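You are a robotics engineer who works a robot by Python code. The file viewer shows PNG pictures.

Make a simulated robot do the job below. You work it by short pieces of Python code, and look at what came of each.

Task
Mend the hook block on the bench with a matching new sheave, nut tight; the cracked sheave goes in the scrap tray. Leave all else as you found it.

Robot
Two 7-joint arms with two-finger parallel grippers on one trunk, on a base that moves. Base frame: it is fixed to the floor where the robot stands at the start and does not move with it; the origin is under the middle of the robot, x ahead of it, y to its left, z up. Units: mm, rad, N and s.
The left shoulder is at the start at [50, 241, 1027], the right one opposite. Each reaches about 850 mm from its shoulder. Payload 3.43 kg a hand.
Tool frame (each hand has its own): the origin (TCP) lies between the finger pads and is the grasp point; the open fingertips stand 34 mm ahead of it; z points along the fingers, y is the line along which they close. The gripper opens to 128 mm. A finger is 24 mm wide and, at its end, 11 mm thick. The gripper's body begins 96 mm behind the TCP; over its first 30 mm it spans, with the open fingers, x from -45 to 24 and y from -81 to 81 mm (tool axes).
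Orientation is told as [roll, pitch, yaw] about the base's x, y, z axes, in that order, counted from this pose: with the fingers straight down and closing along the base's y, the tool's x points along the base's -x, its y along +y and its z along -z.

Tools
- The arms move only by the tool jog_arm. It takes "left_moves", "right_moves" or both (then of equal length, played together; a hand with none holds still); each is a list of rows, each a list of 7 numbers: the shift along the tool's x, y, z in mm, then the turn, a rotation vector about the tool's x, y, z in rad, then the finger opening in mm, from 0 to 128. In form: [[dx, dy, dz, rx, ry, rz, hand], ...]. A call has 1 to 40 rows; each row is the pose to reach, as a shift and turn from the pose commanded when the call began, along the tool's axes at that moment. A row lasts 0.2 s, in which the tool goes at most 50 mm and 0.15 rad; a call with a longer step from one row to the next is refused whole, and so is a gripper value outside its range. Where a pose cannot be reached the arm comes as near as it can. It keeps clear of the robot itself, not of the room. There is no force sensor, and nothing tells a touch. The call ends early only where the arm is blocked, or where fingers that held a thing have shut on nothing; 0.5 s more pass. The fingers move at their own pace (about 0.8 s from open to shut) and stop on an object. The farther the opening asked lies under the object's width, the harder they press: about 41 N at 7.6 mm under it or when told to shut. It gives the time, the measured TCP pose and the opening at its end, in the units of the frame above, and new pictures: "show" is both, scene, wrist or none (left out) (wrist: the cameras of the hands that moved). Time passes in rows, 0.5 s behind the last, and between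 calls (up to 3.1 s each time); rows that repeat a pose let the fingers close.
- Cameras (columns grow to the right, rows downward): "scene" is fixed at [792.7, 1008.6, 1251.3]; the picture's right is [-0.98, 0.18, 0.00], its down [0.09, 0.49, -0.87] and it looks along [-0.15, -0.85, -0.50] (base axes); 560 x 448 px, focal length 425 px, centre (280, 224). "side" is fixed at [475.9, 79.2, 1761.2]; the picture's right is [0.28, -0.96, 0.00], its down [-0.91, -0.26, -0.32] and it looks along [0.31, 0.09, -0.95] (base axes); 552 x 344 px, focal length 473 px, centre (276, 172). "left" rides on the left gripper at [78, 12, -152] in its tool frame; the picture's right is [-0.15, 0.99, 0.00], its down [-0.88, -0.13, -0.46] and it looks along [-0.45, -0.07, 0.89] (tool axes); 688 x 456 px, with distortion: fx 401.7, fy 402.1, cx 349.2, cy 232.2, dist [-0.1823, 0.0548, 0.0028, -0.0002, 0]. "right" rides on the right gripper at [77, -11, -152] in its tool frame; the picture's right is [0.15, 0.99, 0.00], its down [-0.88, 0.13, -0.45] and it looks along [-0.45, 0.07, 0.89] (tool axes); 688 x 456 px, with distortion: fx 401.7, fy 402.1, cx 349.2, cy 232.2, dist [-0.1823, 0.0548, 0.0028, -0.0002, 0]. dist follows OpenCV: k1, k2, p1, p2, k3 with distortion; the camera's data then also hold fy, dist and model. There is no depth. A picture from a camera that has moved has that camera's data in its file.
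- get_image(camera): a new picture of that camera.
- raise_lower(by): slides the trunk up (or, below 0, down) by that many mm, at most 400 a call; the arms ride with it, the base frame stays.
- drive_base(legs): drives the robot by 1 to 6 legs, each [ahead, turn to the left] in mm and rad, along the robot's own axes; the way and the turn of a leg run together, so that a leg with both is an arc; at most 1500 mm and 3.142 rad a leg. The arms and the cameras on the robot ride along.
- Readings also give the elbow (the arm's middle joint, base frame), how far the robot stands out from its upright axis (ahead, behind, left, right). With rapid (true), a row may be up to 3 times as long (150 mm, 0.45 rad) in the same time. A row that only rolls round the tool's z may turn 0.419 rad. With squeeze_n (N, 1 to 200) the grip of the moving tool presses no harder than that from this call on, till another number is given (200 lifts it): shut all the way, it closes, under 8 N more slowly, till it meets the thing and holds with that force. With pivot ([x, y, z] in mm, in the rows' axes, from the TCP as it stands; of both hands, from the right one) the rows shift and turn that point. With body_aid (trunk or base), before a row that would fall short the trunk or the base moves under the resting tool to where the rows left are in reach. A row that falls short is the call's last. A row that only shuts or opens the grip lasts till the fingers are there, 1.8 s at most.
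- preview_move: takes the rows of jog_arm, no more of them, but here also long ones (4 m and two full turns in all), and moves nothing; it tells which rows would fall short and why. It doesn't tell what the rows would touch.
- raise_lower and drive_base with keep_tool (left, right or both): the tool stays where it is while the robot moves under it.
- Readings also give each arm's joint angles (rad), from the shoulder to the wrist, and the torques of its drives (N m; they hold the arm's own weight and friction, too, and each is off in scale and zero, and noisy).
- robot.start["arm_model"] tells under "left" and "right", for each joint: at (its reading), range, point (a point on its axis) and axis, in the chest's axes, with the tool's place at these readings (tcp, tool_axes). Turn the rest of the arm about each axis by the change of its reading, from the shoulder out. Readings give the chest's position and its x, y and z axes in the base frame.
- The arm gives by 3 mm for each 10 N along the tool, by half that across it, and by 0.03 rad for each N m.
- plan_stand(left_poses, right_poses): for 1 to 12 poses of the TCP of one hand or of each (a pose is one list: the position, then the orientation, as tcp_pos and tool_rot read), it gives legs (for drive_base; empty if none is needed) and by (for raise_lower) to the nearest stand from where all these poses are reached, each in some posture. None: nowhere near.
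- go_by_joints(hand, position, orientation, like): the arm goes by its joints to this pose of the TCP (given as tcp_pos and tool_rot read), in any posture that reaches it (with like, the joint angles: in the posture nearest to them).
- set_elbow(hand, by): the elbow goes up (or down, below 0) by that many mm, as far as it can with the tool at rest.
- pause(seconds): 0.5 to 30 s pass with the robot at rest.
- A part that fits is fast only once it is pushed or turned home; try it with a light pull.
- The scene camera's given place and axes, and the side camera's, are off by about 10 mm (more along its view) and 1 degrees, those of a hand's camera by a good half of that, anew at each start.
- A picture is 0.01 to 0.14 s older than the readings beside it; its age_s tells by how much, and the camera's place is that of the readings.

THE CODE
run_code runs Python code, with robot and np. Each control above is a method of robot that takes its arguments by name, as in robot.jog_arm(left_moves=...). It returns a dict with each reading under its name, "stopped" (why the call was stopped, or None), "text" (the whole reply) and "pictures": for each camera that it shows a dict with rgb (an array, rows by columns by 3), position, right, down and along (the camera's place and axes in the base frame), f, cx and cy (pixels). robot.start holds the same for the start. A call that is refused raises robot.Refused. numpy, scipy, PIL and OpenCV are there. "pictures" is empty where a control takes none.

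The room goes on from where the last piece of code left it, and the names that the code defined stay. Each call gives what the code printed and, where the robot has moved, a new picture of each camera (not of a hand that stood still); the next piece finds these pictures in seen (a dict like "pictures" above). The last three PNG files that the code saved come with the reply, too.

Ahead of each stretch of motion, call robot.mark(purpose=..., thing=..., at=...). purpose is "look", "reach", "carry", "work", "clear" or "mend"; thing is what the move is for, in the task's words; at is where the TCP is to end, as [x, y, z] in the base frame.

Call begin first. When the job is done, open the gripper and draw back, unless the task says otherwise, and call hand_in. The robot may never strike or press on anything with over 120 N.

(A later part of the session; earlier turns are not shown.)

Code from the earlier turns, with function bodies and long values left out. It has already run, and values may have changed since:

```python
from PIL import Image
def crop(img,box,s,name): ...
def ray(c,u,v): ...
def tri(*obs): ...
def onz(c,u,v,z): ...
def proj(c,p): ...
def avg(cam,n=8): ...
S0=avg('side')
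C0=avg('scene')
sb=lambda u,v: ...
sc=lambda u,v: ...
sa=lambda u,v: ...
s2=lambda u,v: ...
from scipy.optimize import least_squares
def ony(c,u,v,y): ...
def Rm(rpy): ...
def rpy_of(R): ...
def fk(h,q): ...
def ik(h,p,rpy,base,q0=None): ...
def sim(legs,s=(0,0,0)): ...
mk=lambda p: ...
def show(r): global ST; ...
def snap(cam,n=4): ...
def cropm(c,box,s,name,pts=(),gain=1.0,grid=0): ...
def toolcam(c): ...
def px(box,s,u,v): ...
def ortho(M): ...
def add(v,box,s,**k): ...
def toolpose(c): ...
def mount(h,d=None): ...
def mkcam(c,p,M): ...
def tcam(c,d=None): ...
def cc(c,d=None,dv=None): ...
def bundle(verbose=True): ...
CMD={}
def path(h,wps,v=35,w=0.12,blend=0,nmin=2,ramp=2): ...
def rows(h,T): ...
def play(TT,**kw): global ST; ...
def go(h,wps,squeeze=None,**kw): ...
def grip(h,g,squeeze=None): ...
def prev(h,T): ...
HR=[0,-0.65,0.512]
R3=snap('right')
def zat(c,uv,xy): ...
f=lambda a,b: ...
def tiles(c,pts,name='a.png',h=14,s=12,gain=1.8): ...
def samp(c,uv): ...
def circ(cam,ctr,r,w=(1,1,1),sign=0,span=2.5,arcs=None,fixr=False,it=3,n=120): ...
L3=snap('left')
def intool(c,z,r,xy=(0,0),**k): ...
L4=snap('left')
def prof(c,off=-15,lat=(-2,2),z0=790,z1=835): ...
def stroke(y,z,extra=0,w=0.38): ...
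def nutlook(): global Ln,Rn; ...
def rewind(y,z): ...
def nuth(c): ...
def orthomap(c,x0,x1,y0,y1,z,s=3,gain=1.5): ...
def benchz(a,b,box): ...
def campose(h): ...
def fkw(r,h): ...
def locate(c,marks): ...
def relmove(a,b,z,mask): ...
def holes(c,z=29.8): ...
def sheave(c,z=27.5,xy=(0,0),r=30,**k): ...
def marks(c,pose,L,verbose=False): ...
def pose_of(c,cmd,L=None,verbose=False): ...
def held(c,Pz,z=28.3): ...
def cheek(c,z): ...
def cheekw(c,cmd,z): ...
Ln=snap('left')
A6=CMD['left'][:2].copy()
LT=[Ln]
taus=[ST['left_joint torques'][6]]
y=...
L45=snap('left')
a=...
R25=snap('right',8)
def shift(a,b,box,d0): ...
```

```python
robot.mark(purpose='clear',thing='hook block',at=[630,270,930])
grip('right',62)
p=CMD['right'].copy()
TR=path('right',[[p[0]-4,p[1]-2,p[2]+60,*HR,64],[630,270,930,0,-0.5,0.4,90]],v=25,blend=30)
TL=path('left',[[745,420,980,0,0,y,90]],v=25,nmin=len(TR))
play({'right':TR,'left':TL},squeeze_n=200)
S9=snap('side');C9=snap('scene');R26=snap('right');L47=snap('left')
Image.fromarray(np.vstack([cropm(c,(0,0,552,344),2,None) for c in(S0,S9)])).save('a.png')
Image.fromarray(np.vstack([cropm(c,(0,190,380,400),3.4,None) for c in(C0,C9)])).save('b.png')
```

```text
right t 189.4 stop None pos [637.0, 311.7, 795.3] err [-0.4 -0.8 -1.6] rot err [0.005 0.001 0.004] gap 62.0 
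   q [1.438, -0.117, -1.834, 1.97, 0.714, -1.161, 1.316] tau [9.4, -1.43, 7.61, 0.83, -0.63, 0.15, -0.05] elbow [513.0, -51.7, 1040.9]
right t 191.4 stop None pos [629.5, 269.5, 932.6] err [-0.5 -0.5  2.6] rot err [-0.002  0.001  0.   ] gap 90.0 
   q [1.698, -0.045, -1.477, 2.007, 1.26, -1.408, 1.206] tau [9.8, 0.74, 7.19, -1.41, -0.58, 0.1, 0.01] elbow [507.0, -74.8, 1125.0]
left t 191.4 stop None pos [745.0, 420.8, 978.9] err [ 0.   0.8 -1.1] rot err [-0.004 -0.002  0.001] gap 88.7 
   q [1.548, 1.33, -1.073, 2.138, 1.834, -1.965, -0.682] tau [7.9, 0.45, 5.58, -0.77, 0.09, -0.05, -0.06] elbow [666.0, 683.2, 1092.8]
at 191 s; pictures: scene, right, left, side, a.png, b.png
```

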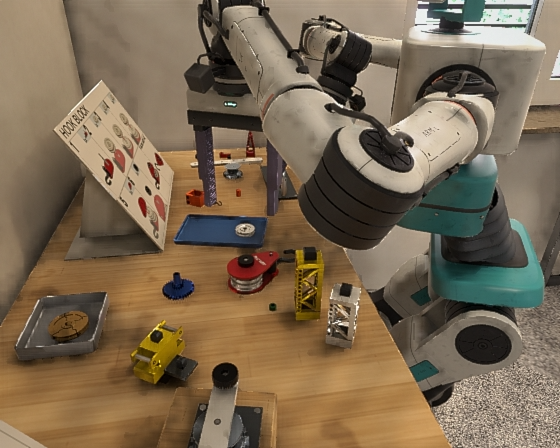

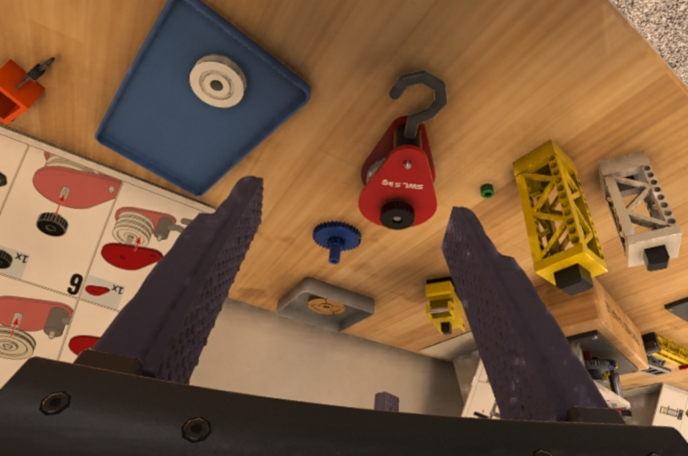

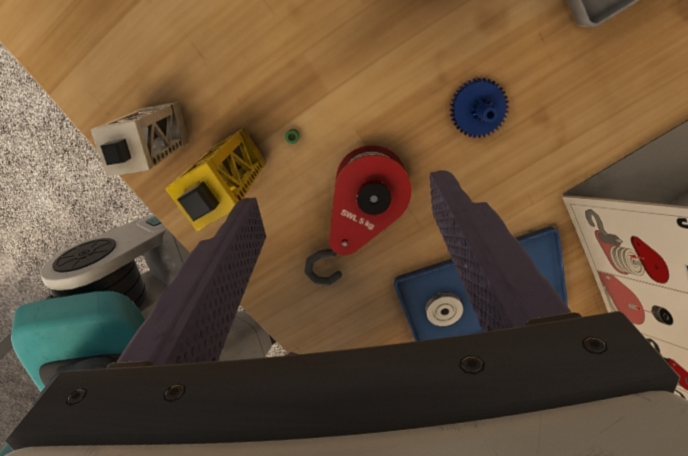

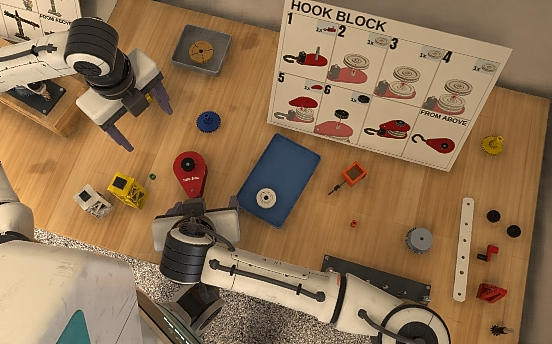

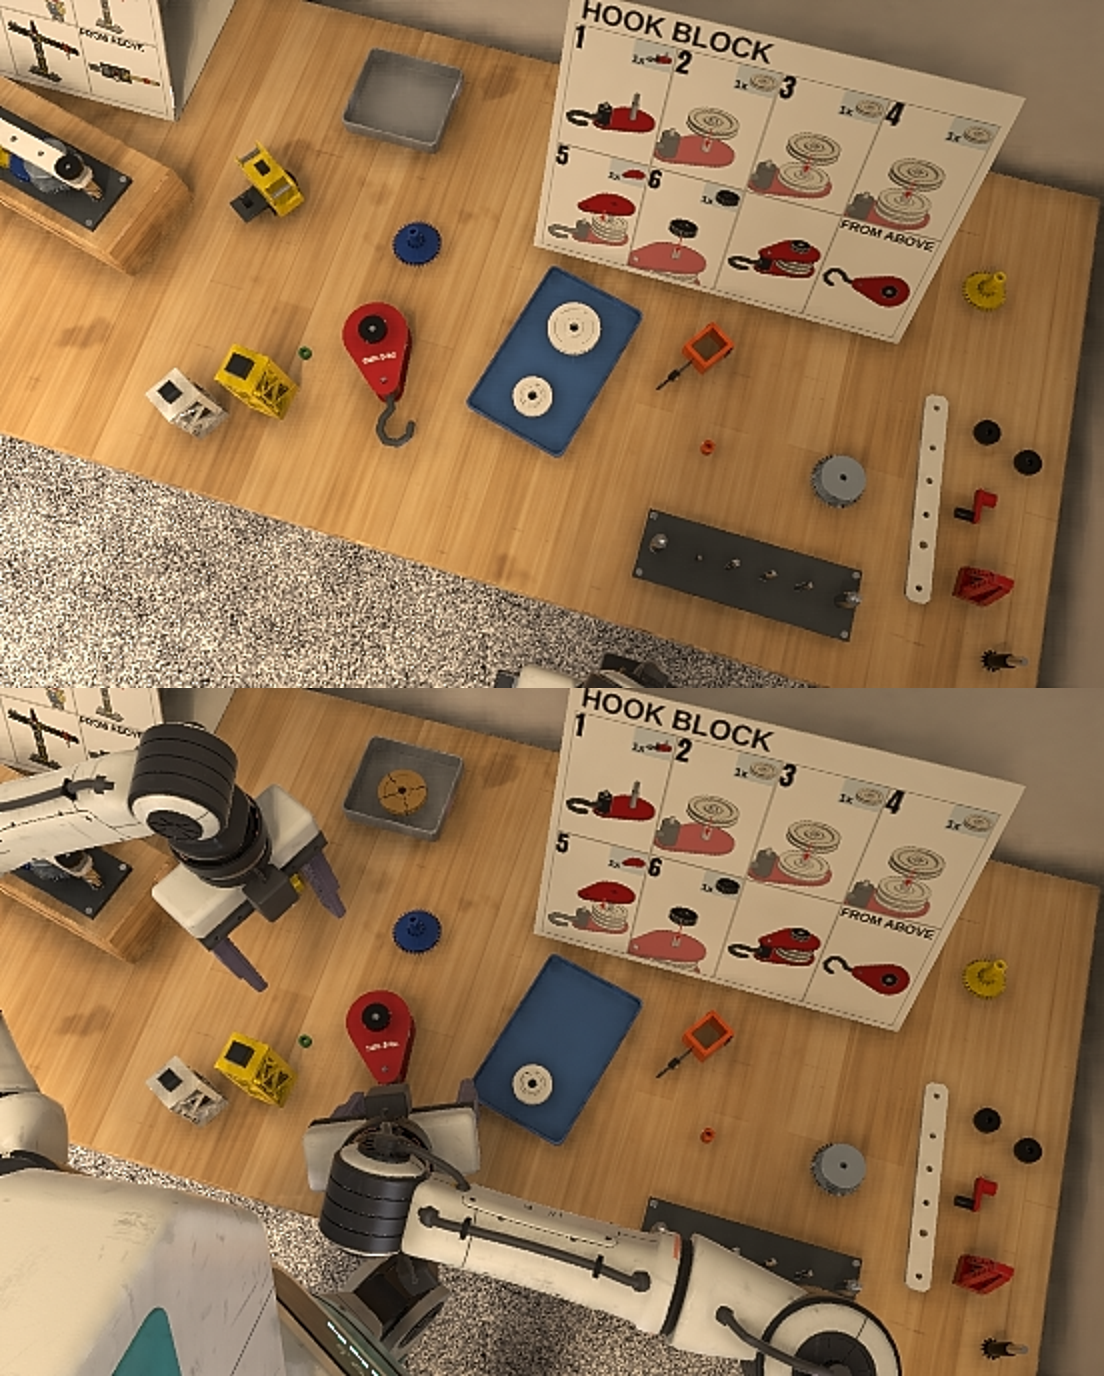

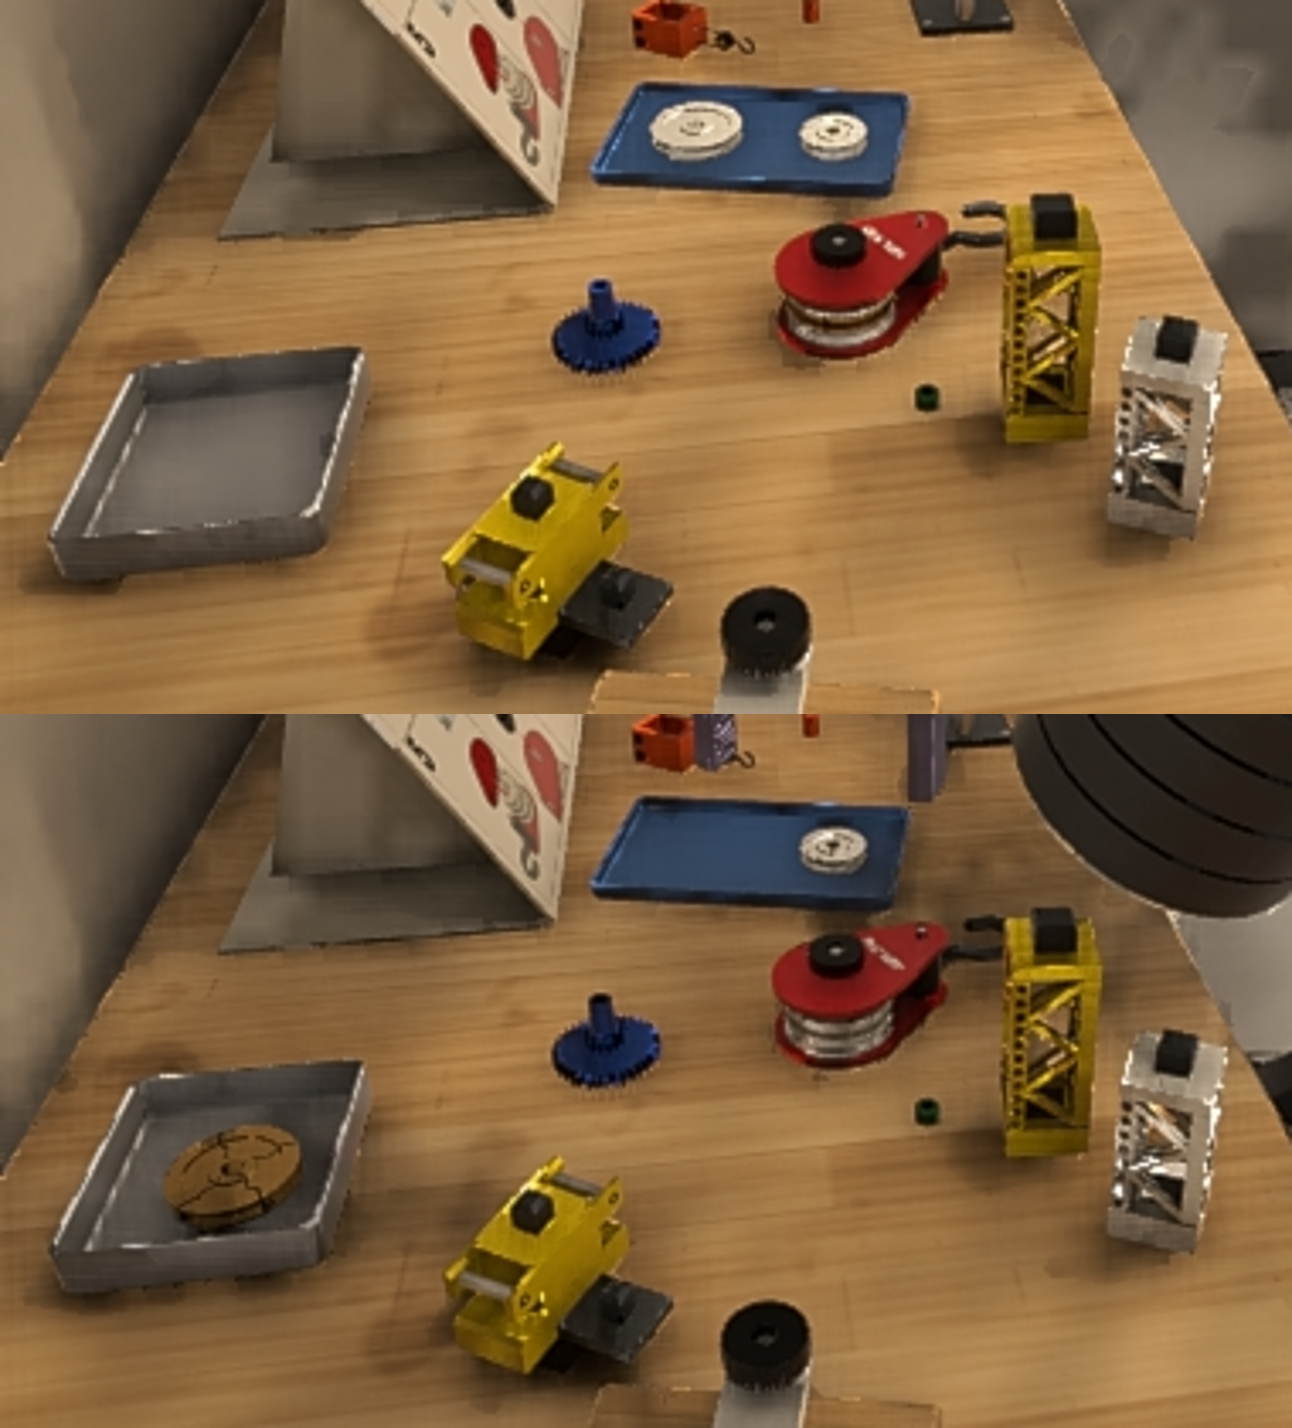

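Request:
hand_in()

```text
Handed in.
```

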